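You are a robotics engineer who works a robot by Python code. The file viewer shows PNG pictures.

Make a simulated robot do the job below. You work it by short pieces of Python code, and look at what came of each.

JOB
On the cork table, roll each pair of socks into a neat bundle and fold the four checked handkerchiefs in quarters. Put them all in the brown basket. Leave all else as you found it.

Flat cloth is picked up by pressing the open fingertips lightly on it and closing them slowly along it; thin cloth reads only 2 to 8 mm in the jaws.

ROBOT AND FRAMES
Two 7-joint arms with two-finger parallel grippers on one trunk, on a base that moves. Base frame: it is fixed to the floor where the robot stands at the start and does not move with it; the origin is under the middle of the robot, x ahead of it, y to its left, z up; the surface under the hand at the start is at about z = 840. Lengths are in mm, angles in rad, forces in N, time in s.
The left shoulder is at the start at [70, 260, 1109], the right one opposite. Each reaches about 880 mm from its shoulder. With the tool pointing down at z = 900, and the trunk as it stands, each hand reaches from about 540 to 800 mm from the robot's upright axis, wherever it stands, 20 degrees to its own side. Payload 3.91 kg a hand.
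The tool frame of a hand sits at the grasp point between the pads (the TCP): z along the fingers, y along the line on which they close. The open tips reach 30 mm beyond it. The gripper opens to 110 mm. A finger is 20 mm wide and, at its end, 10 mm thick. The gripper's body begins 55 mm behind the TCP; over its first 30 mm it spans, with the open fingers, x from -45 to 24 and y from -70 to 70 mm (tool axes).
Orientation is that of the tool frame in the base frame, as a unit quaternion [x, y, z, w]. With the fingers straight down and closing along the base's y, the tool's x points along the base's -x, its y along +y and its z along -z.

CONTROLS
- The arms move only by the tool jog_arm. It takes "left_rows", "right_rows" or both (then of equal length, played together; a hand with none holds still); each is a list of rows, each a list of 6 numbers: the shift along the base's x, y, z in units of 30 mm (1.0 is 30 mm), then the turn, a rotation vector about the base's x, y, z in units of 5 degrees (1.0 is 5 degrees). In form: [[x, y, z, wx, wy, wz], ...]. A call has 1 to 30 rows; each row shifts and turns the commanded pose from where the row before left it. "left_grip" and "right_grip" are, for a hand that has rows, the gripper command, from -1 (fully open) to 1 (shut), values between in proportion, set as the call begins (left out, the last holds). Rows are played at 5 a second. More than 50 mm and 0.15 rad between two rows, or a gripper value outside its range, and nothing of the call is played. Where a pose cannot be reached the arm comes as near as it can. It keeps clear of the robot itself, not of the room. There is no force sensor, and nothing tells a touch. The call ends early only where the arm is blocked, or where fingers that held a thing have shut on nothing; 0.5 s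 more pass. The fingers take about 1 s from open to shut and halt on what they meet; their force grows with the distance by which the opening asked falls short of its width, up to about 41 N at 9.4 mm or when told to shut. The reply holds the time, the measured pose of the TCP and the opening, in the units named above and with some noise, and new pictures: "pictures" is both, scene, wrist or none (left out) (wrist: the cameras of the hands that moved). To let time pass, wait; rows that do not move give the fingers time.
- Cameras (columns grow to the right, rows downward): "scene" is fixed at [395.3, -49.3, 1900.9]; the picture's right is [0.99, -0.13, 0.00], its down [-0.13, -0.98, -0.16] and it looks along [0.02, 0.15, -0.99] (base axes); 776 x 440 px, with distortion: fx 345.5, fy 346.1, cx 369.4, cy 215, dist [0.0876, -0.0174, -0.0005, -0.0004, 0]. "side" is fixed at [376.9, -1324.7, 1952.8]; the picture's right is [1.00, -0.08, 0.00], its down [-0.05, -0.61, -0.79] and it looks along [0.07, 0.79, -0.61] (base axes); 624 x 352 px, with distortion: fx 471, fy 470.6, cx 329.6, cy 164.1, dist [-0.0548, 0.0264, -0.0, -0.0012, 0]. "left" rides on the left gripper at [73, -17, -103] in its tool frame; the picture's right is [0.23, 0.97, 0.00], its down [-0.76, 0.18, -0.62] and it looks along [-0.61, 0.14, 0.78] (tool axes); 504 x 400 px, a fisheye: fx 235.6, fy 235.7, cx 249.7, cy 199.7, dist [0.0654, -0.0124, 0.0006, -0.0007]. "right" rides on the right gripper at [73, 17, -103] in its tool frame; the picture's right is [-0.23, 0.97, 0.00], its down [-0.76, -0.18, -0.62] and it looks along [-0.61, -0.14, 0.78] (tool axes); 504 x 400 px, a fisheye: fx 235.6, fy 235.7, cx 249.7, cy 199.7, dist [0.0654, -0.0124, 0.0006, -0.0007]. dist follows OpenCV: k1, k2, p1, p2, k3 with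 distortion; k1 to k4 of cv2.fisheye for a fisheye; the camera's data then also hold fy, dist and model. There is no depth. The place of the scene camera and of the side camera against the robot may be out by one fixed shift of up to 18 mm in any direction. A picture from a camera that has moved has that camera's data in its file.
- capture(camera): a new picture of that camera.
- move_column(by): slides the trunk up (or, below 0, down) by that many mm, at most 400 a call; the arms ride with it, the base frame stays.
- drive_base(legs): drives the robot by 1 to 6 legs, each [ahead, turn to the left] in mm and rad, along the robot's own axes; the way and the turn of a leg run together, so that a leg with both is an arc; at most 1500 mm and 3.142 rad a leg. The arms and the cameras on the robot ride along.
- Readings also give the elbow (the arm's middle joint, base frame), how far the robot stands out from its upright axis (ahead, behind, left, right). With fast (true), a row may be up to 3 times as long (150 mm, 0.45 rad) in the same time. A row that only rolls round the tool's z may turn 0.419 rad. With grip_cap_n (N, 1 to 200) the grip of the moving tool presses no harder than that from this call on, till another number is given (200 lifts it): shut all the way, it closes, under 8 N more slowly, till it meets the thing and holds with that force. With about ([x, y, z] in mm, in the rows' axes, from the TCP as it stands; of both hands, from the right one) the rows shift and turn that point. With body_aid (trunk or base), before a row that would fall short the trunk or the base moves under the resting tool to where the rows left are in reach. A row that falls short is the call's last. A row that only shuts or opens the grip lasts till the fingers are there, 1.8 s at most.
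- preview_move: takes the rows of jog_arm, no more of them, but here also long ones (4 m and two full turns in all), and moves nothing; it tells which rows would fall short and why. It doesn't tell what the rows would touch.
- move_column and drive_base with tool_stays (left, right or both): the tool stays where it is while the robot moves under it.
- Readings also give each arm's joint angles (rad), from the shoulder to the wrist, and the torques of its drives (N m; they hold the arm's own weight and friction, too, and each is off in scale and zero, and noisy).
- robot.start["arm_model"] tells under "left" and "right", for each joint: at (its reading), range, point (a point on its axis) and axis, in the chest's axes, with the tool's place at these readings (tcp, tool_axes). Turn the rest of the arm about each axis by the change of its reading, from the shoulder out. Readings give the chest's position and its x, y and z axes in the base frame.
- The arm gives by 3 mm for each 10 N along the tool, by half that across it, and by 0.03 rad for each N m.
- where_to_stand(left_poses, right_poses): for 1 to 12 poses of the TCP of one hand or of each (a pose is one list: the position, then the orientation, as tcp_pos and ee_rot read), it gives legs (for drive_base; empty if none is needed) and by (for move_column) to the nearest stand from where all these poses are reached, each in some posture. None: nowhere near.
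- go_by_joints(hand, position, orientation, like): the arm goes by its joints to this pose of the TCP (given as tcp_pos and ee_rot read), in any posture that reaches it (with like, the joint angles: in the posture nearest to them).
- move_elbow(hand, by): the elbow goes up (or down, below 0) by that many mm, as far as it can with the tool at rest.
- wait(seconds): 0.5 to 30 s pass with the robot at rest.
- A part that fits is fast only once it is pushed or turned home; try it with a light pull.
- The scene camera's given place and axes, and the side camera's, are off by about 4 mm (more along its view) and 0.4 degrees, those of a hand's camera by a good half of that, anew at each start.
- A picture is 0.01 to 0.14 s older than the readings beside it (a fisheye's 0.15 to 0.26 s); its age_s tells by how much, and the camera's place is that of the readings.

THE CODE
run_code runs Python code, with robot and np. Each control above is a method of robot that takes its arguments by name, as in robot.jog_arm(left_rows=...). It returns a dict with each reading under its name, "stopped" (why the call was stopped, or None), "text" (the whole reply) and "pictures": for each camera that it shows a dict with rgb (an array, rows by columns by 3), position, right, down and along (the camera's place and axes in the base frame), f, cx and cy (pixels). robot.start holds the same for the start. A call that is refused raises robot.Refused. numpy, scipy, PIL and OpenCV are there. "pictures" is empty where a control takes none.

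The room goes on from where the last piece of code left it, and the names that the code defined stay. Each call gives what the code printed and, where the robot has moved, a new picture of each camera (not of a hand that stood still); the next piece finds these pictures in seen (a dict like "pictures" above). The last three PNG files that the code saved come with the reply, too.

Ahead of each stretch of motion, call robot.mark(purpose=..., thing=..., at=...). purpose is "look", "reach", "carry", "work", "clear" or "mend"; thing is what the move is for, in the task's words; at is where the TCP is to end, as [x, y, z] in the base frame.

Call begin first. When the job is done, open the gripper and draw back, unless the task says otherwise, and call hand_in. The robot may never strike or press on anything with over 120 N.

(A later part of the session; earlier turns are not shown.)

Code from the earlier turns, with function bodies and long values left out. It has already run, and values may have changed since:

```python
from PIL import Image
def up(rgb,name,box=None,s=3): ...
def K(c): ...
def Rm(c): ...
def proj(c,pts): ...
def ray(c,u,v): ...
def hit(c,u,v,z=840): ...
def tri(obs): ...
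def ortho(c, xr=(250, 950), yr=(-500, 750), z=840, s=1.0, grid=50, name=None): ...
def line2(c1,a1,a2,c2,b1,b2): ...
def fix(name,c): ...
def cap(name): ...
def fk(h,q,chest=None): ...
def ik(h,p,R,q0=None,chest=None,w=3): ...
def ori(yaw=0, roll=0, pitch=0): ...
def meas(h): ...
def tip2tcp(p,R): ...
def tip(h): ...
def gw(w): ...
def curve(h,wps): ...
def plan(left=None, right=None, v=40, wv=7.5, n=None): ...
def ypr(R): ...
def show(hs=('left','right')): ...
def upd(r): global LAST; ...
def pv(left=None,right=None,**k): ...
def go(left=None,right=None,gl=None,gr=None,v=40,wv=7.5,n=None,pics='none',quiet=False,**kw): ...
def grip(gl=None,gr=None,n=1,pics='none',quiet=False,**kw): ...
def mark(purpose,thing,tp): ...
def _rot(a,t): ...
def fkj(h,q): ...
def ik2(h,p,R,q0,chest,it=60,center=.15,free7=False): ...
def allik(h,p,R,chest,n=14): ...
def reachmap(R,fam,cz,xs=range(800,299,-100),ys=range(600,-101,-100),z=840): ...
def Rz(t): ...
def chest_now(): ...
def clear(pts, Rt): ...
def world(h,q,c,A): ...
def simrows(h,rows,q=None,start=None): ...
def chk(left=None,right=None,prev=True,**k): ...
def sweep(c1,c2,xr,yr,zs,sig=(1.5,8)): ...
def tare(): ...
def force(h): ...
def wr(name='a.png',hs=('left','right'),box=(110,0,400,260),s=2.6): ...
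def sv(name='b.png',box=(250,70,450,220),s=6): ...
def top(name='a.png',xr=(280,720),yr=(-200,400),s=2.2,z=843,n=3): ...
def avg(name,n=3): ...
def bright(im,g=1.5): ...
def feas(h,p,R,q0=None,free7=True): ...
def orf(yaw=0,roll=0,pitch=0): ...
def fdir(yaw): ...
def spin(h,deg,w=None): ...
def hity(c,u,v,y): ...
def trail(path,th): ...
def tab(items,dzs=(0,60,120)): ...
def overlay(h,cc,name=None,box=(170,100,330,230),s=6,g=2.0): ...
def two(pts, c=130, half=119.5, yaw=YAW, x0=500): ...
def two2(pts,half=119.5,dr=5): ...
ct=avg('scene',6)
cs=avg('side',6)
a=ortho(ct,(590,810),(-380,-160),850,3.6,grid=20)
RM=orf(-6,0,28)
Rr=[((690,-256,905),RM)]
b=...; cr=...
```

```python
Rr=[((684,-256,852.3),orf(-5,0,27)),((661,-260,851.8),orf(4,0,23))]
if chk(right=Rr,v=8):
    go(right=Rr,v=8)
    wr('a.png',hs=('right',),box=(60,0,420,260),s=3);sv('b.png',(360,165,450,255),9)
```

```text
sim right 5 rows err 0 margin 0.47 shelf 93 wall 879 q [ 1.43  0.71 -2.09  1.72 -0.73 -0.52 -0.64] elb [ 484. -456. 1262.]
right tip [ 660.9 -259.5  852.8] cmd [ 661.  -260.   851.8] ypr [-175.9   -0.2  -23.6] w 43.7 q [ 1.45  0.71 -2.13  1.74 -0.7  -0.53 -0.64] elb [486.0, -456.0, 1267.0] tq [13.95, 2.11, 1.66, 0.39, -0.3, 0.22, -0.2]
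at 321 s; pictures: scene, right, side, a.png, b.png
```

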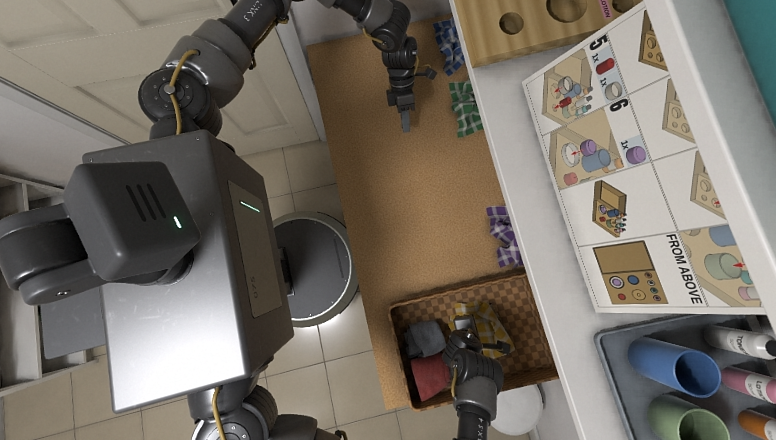

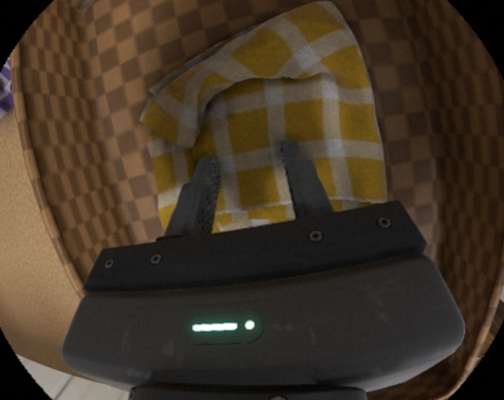

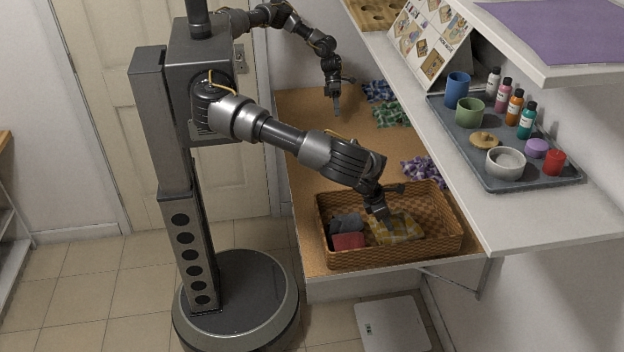

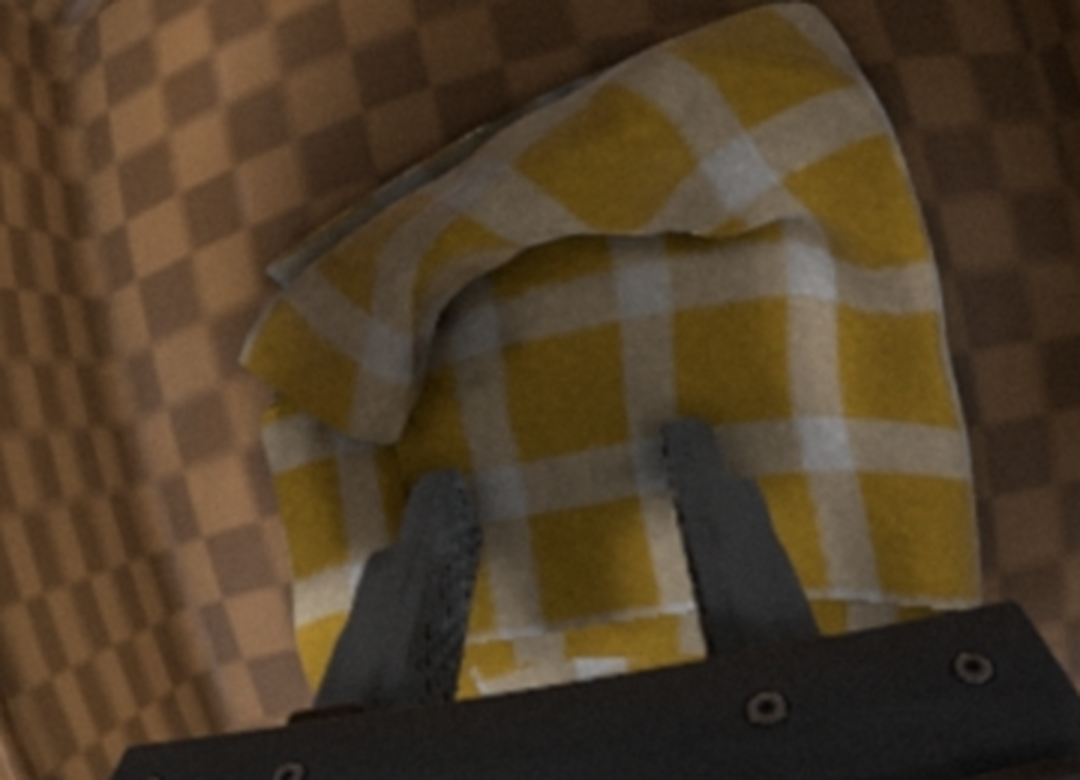

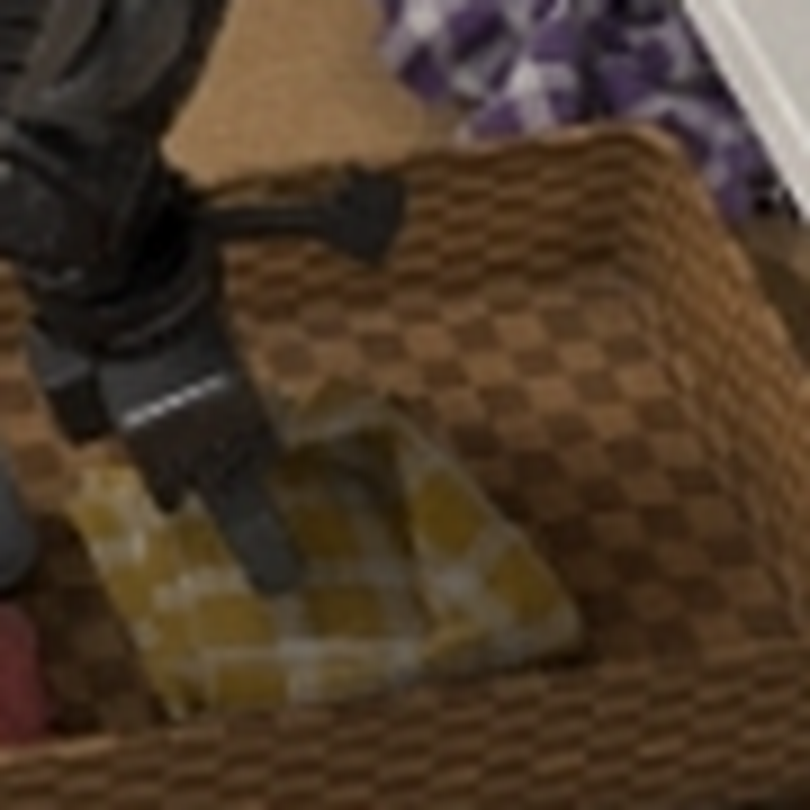

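```python
Rr=[((660,-260,880),orf(4,0,23)),((610,-235,945),orf(4,5,15))]
if chk(right=Rr,v=30):
    go(right=Rr,gr=26,v=30)
    cr=avg('right',5);b=ortho(cr,(560,800),(-390,-140),850,3.6,grid=20);Image.fromarray(bright(b,1.3)).save('a.png');sv('b.png',(360,165,450,255),9)
```

```text
sim right 5 rows err 0 margin 0.45 shelf 55 wall 867 q [ 1.64  0.77 -2.03  1.98 -0.99 -0.33 -0.38] elb [ 480. -472. 1326.]
right tip [ 608.8 -235.8  945.3] cmd [ 610. -235.  945.] ypr [-175.9   -5.   -15.4] w 25.8 q [ 1.67  0.76 -2.08  2.   -0.96 -0.33 -0.38] elb [480.0, -472.0, 1332.0] tq [15.03, 0.29, 3.0, -0.27, -0.08, 0.06, -0.01]
at 323 s; pictures: scene, right, side, a.png, b.png
```

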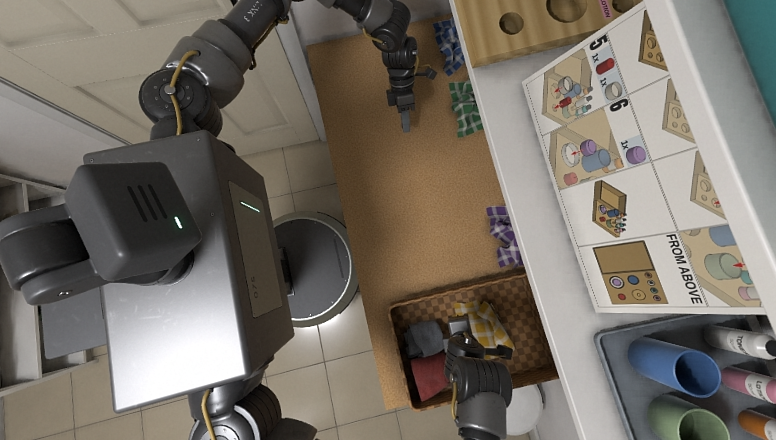

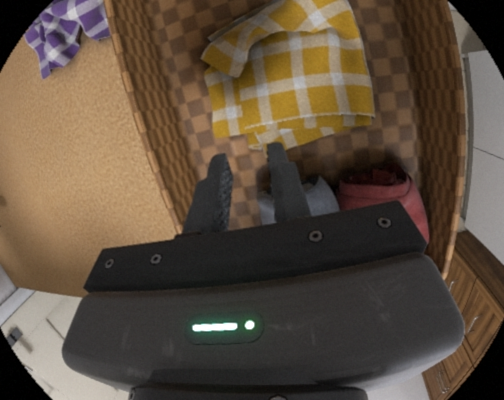

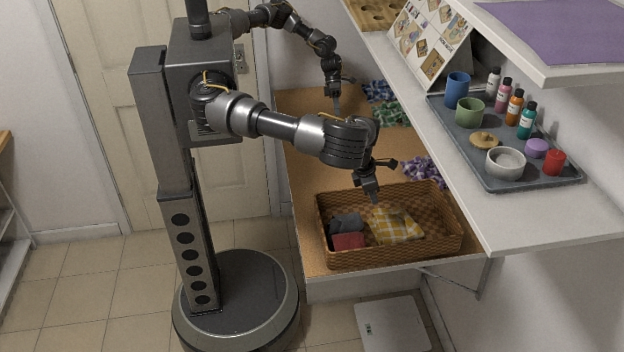

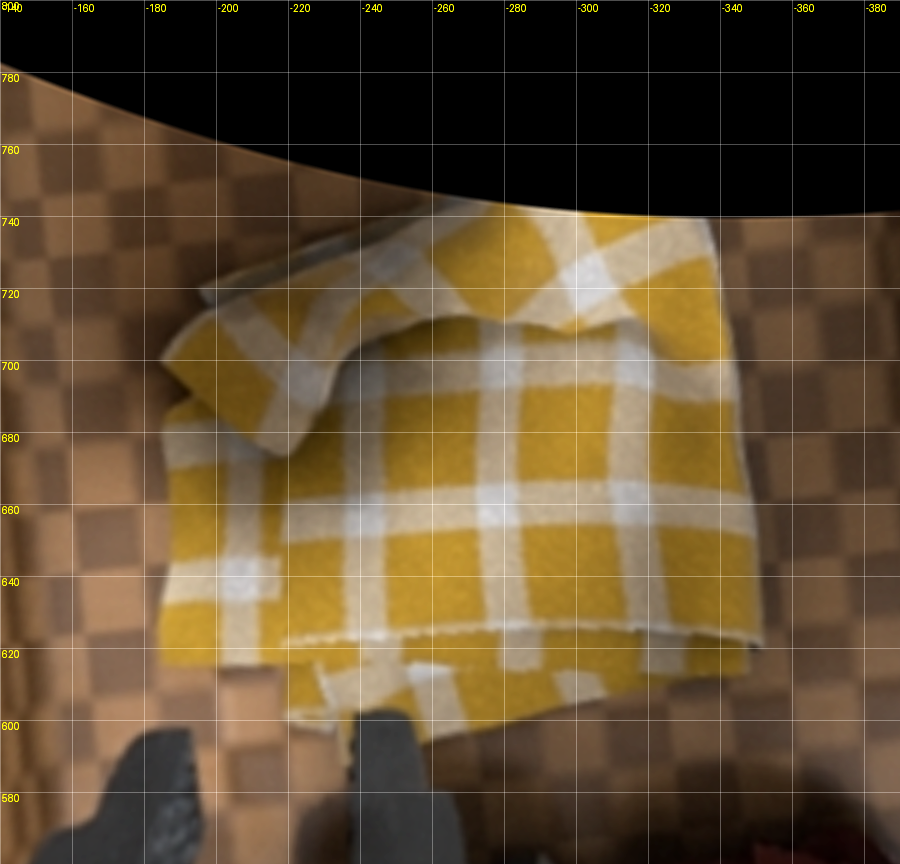

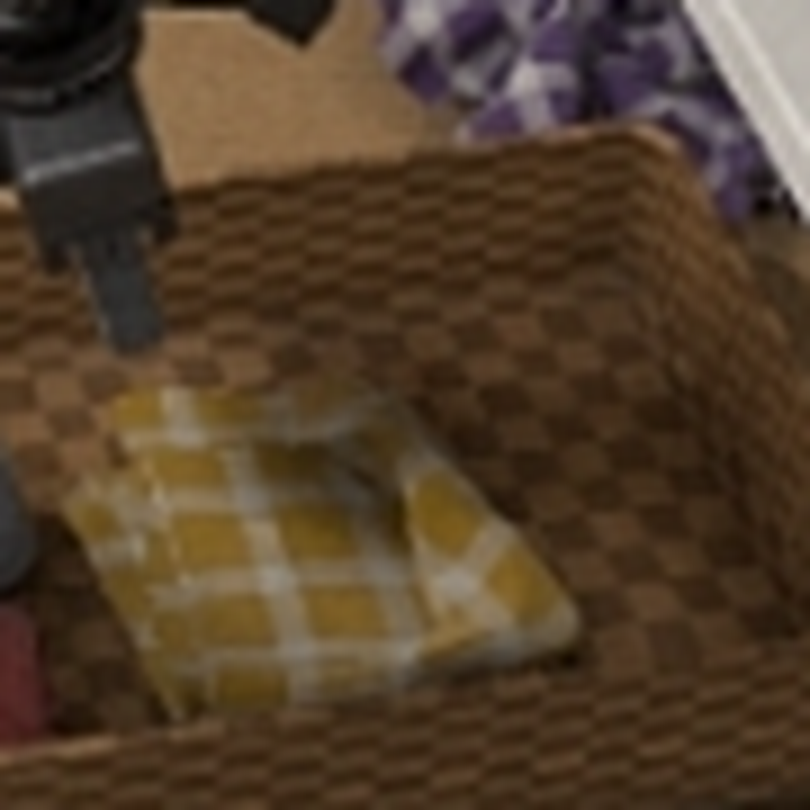

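```python
RC=orf(-90,0,0)
Rr=[((622,-205,915),orf(-55,2,5)),((625,-197,880),RC),((625,-197,845.5),RC)]
ok=chk(right=Rr,v=25,wv=12)
print(robot.start['arm_model']['right'][6] if isinstance(robot.start['arm_model']['right'],list) else [ (k,v) for k,v in robot.start['arm_model']['right'].items()][:2])
```

```text
sim right 15 rows err 0 margin 0.30 shelf 14 wall 848 q [ 1.42  0.48 -1.99  1.48 -1.08 -0.09  1.11] elb [ 521. -374. 1255.]
[('at', [2.41815, -0.18605, -2.27224, 1.7551, -0.56426, 0.67736, -2.71957]), ('range', [[-1.15192, 2.96706], [-0.40143, 2.56563], [-2.56563, 2.56563], [0.03491, 2.51327], [-1.46608, 1.46608], [-2.00713, 2.00713], [-3.00197, 3.00197]])]
at 323 s; pictures: scene, side
```

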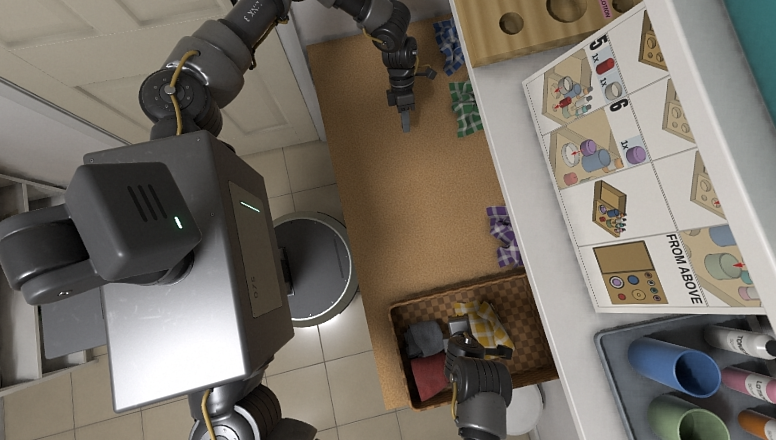

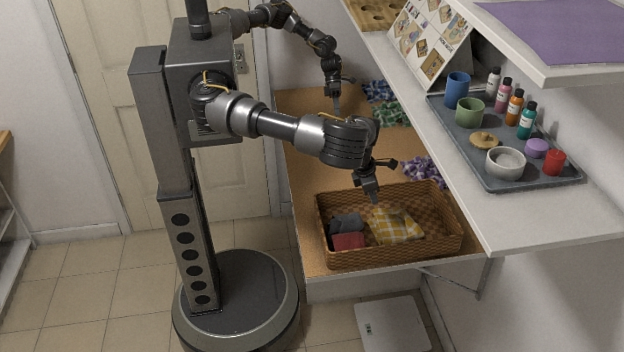

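```python
RC=orf(-90,0,-4)
Rr=[((616,-212,905),orf(-45,10,6)),((624,-197,868),RC)]
if chk(right=Rr,v=25,wv=12):
    mark('mend','yellow handkerchief',(625,-197,846))
    go(right=Rr,gr=28,v=25,wv=12)
    cr=avg('right',5);b=ortho(cr,(570,700),(-270,-140),850,6,grid=10);Image.fromarray(bright(b,1.3)).save('a.png');sv('b.png',(350,165,440,255),9)
```

```text
sim right 13 rows err 0 margin 0.37 shelf 37 wall 857 q [ 1.43  0.55 -1.91  1.54 -1.09 -0.08  1.09] elb [ 513. -399. 1261.]
right tip [ 623.  -197.5  867.2] cmd [ 624. -197.  868.] ypr [90.1  0.2  4. ] w 28.7 q [ 1.42  0.56 -1.89  1.54 -1.1  -0.08  1.08] elb [512.0, -401.0, 1258.0] tq [17.52, 1.89, 3.47, 0.09, -0.17, 0.19, -0.03]
at 326 s; pictures: scene, right, side, a.png, b.png
```

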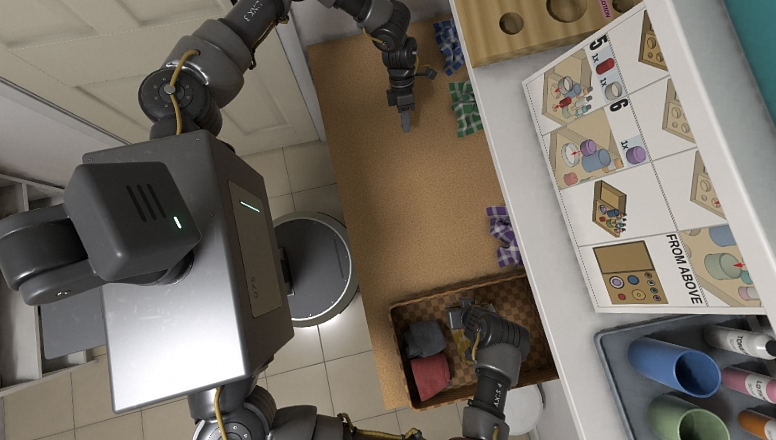

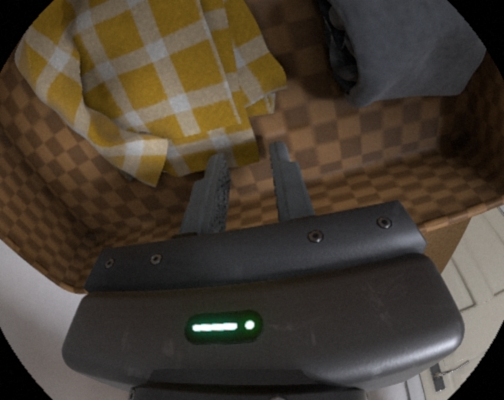

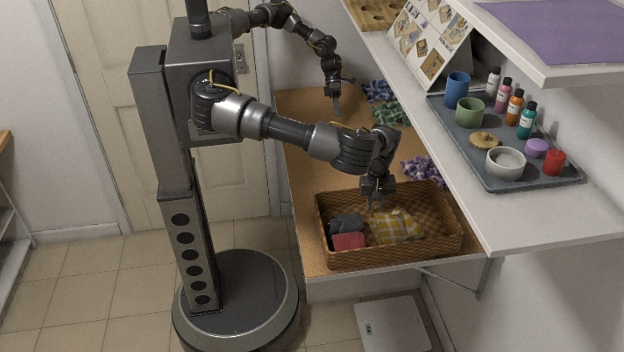

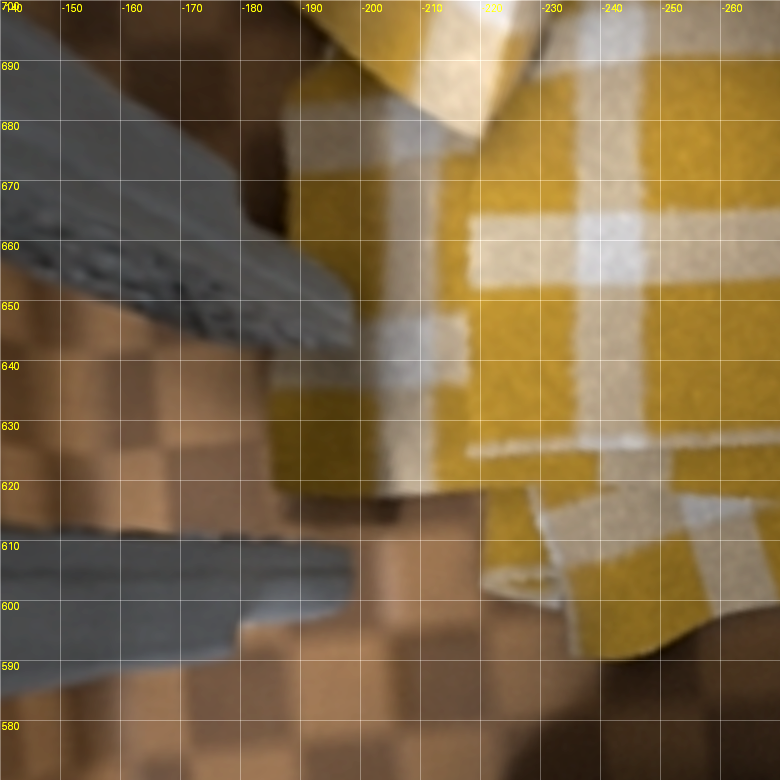

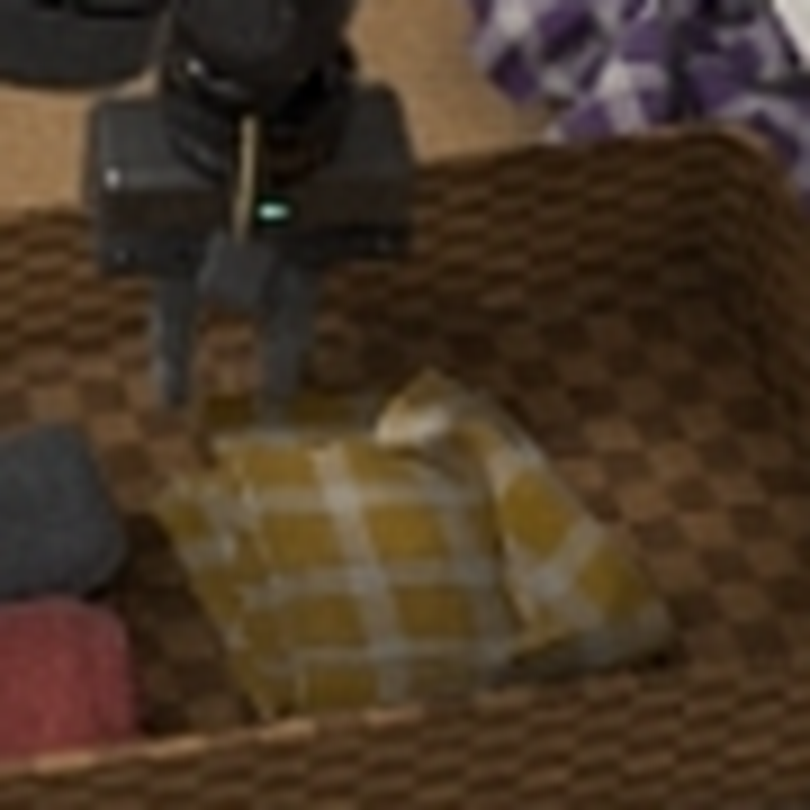

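```python
go(right=[((628,-196,845.5),RC)],v=12)
grip(gr=0,grip_cap_n=22)
wr('a.png',hs=('right',),box=(100,40,380,240),s=3.5)
```

```text
right tip [ 626.9 -196.4  847.5] cmd [ 628.  -196.   845.5] ypr [90.2 -0.2  3.8] w 28.7 q [ 1.38  0.53 -1.9   1.48 -1.07 -0.09  1.04] elb [513.0, -393.0, 1245.0] tq [15.89, 1.38, 1.78, -0.31, -0.21, 0.14, -0.04]
right tip [ 627.4 -196.1  847.7] cmd [ 628.  -196.   845.5] ypr [90.6 -0.   3.6] w 1.5 q [ 1.38  0.53 -1.9   1.47 -1.08 -0.09  1.03] elb [513.0, -392.0, 1246.0] tq [15.33, 1.78, 1.48, 0.07, -0.52, 0.32, 0.0]
at 329 s; pictures: scene, right, side, a.png
```

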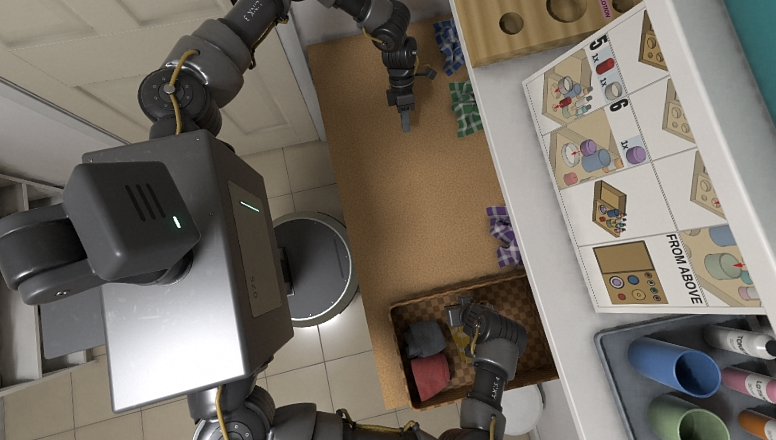

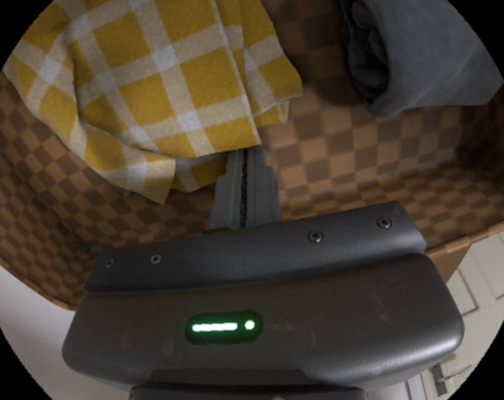

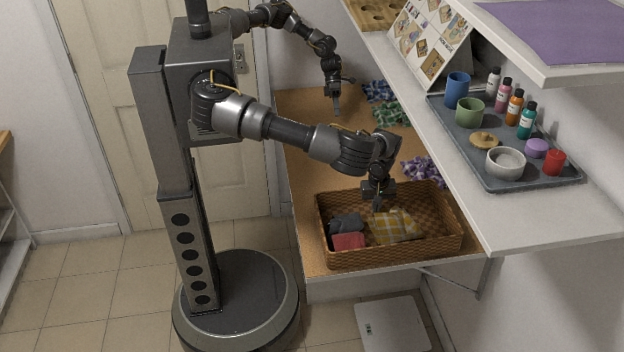

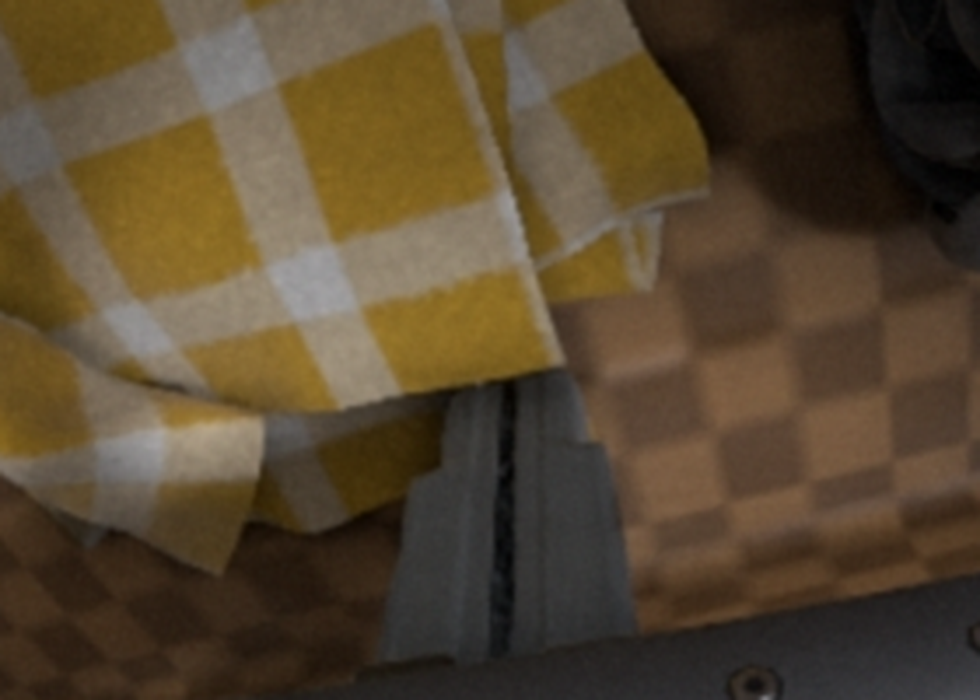

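```python
Rr=[((630,-200,880),orf(-72,7,1)),((636,-212,945),orf(-38,13,18)),((638,-210,1025),orf(-5,6,34)),((600,-130,1095),orf(3,8,33)),((575,30,1125),orf(8,12,30)),((590,130,1110),orf(14,12,32))]
if chk(right=Rr,v=32,wv=10):
    mark('mend','yellow handkerchief',Rr[-1][0])
    go(right=Rr,v=32,wv=10)
    sv('a.png',(290,70,450,250),5);top('b.png',xr=(380,800),yr=(-300,400),s=1.7)
```

```text
sim right 26 rows err 0 margin 0.19 shelf 17 wall 520 q [ 1.98 -0.09 -1.92  1.83 -1.03 -0.29  0.27] elb [ 503. -162. 1459.]
right tip [ 589.2  130.2 1109.4] cmd [ 590.  130. 1110.] ypr [-165.9  -11.9  -32.3] w 1.5 q [ 1.92 -0.07 -1.84  1.83 -1.13 -0.33  0.24] elb [512.0, -168.0, 1439.0] tq [15.75, 3.6, 3.05, -2.83, -0.13, -0.32, 0.07]
at 336 s; pictures: scene, right, side, a.png, b.png
```

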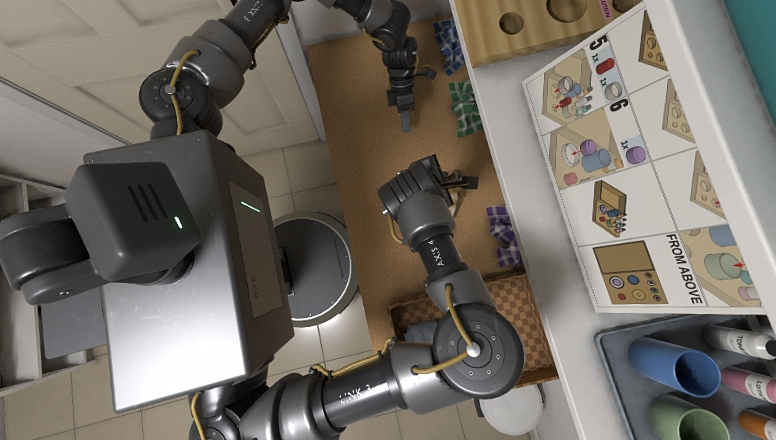

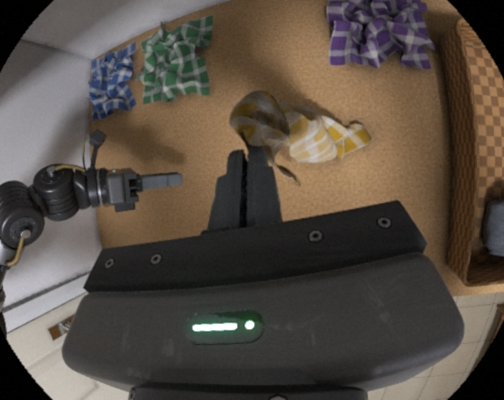

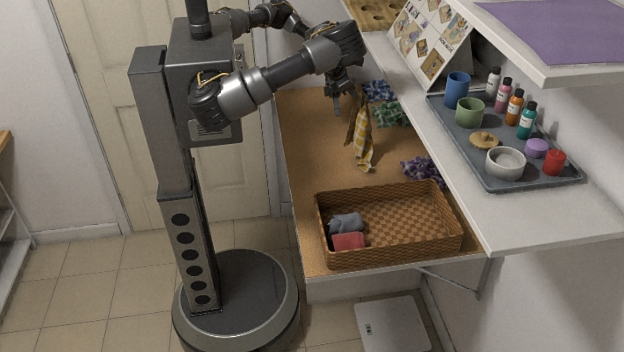

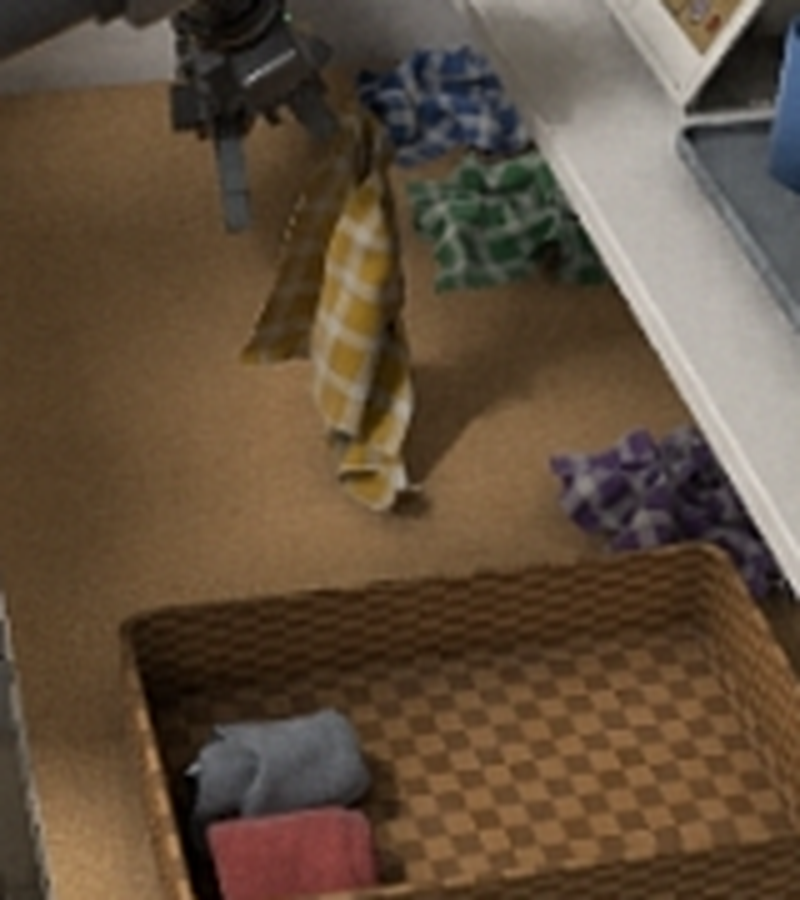

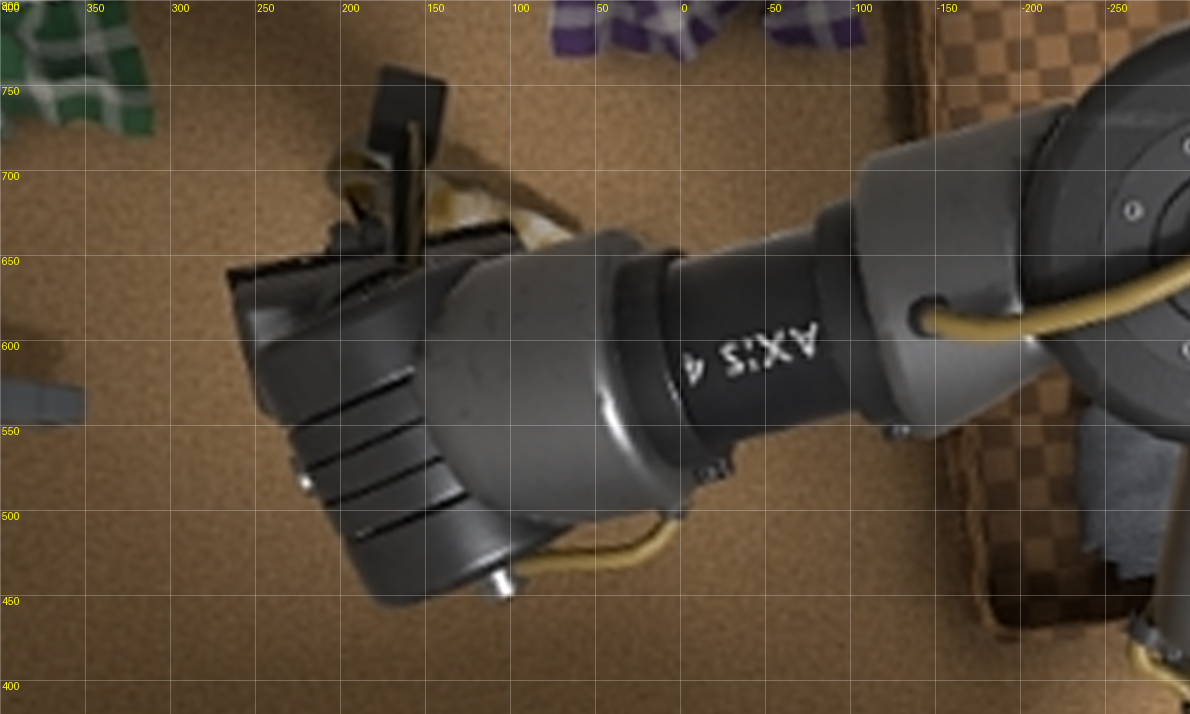

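```python
cl=avg('left',4);cr=avg('right',4);cs=avg('side',4)
print(tri([(cs,338,141.6),(cr,300,184)]))
up(bright(cl['rgb'],1.3),'a.png',(200,20,504,330),3)
up(bright(cr['rgb'],1.4),'b.png',(210,70,390,200),6)
up(bright(cs['rgb'],1.4),'c.png',(325,85,395,180),9)
```

```text
(array([545. , 120.4, 916.3]), [13.5, 13.5])
at 336 s; pictures: a.png, b.png, c.png
```

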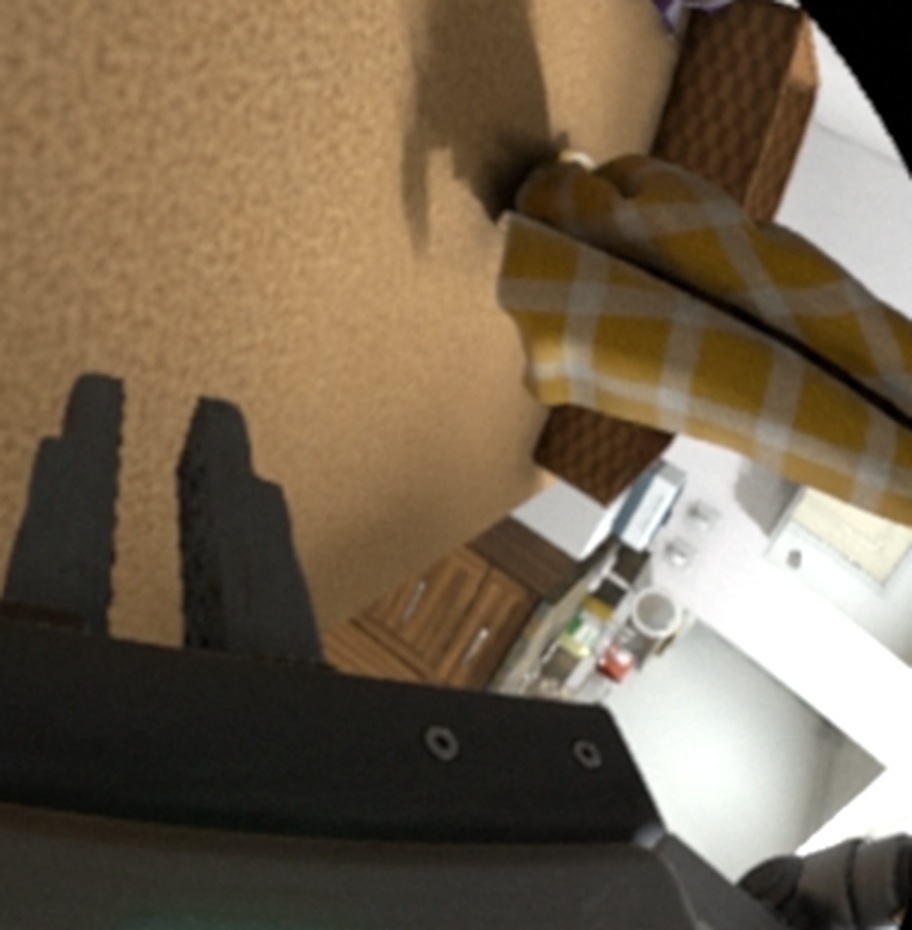

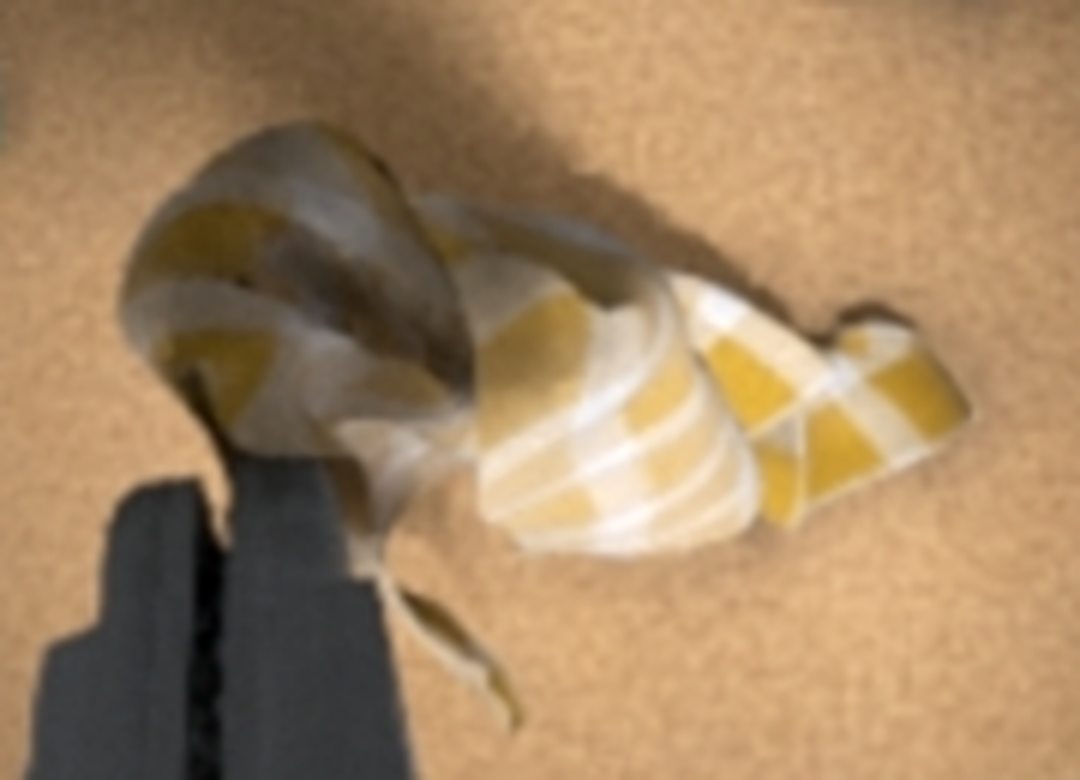

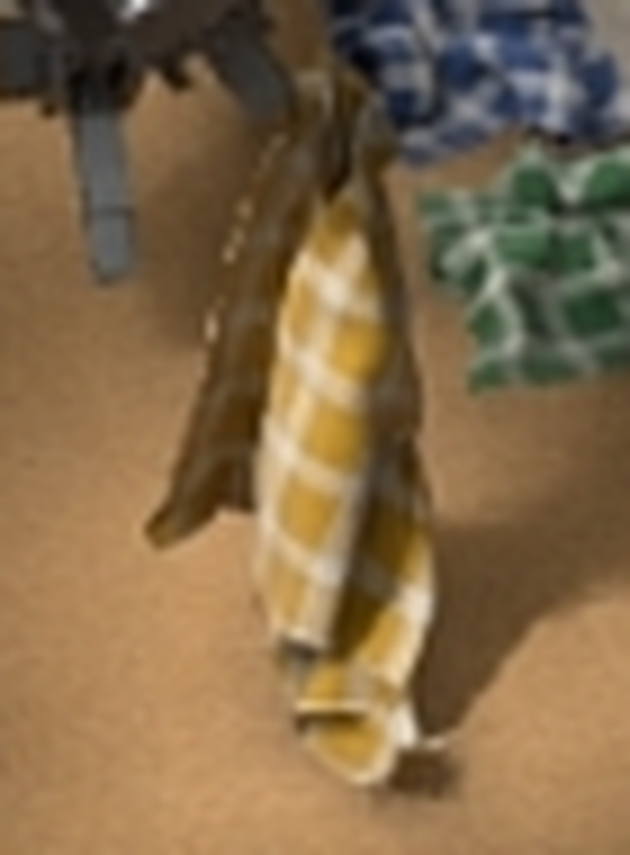

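```python
Rr=[((575,118,1070),orf(12,14,26)),((520,70,990),orf(10,16,16)),((455,5,905),orf(6,18,6))]
if chk(right=Rr,v=25):
    mark('mend','yellow handkerchief',Rr[-1][0])
    go(right=Rr,v=25)
    sv('a.png',(290,90,420,200),7);top('b.png',xr=(380,760),yr=(-100,360),s=2.5);wr('c.png',box=(0,0,504,300),s=1.6)
```

```text
sim right 13 rows err 0 margin 0.34 shelf 17 wall 523 q [ 1.49  0.23 -2.03  2.1  -0.88 -0.47  0.16] elb [ 541. -281. 1276.]
right tip [453.5   4.2 904.9] cmd [455.   5. 905.] ypr [-173.7  -17.9   -6.2] w 1.5 q [ 1.48  0.24 -2.    2.11 -0.91 -0.48  0.16] elb [540.0, -284.0, 1270.0] tq [15.67, 0.89, 3.01, 1.98, 0.15, 0.04, 0.06]
at 340 s; pictures: scene, right, side, a.png, b.png, c.png
```

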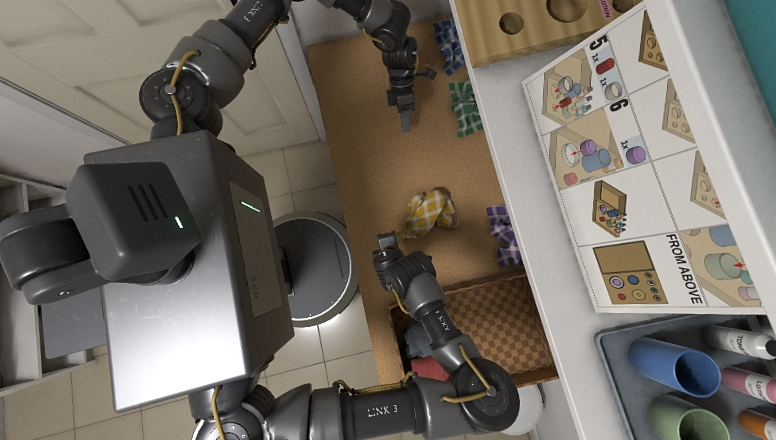

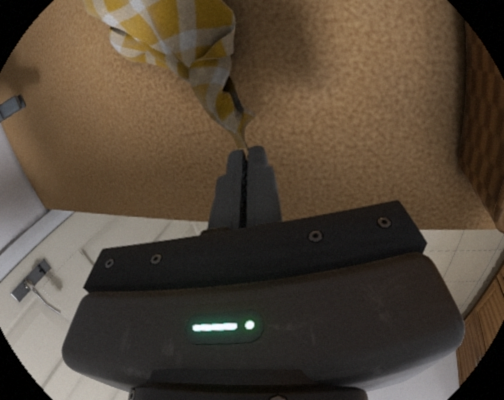

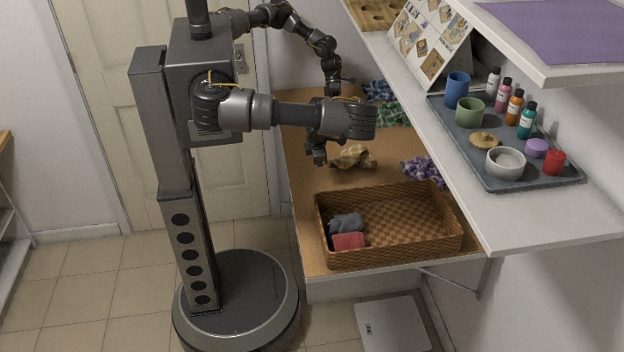

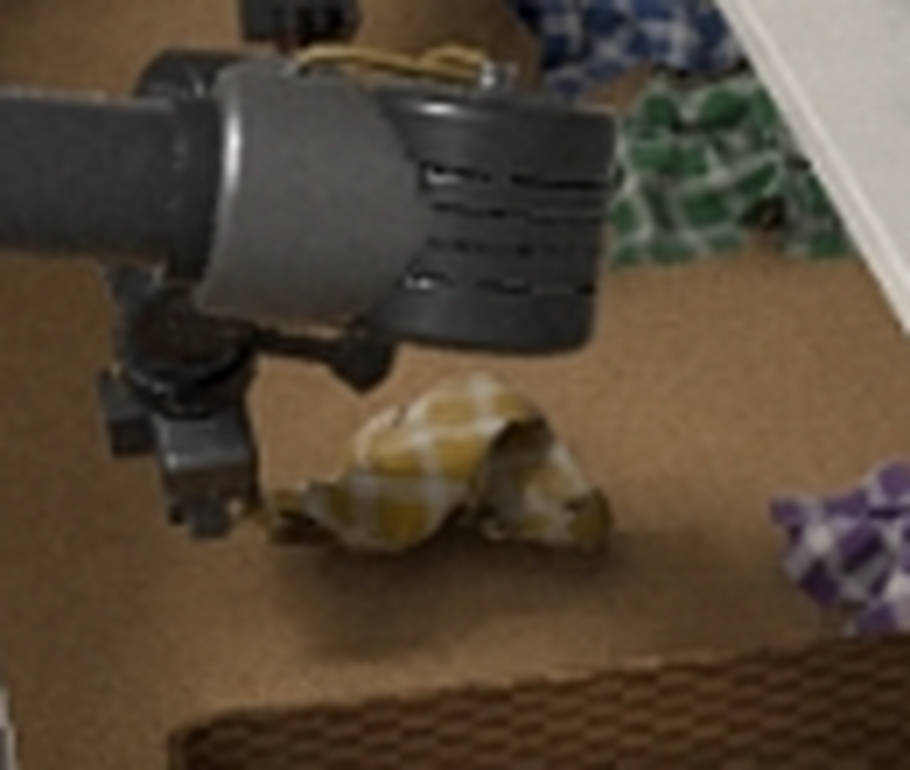

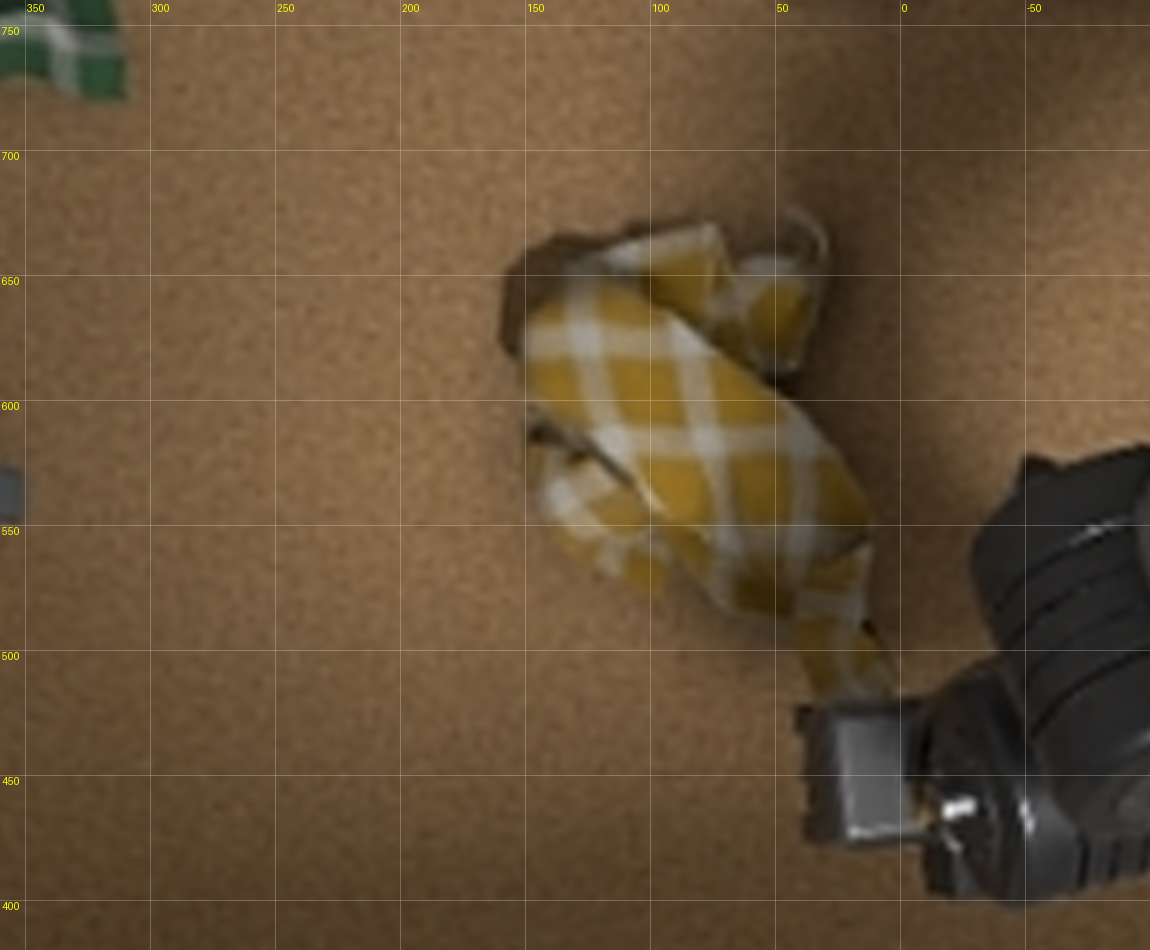

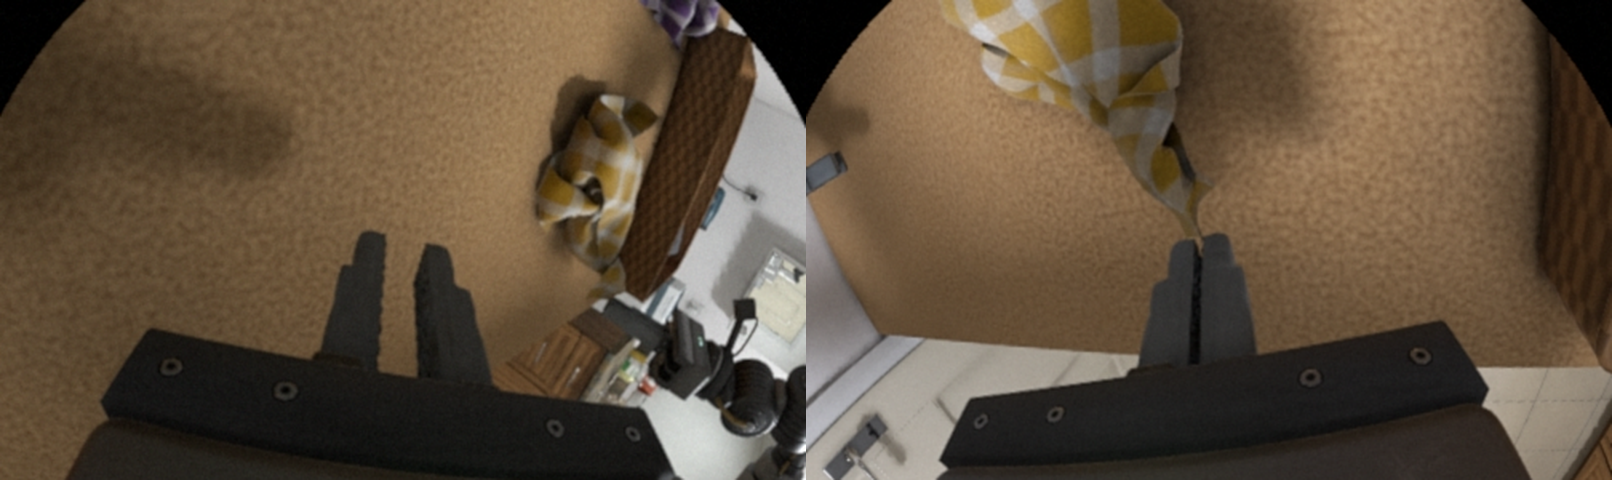

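```python
cl=avg('left',6);cr=avg('right',6)
up(bright(cl['rgb'],1.5),'a.png',(320,45,430,195),7)
up(bright(cr['rgb'],1.4),'b.png',(70,0,290,170),5)
```

```text
at 340 s; pictures: a.png, b.png
```

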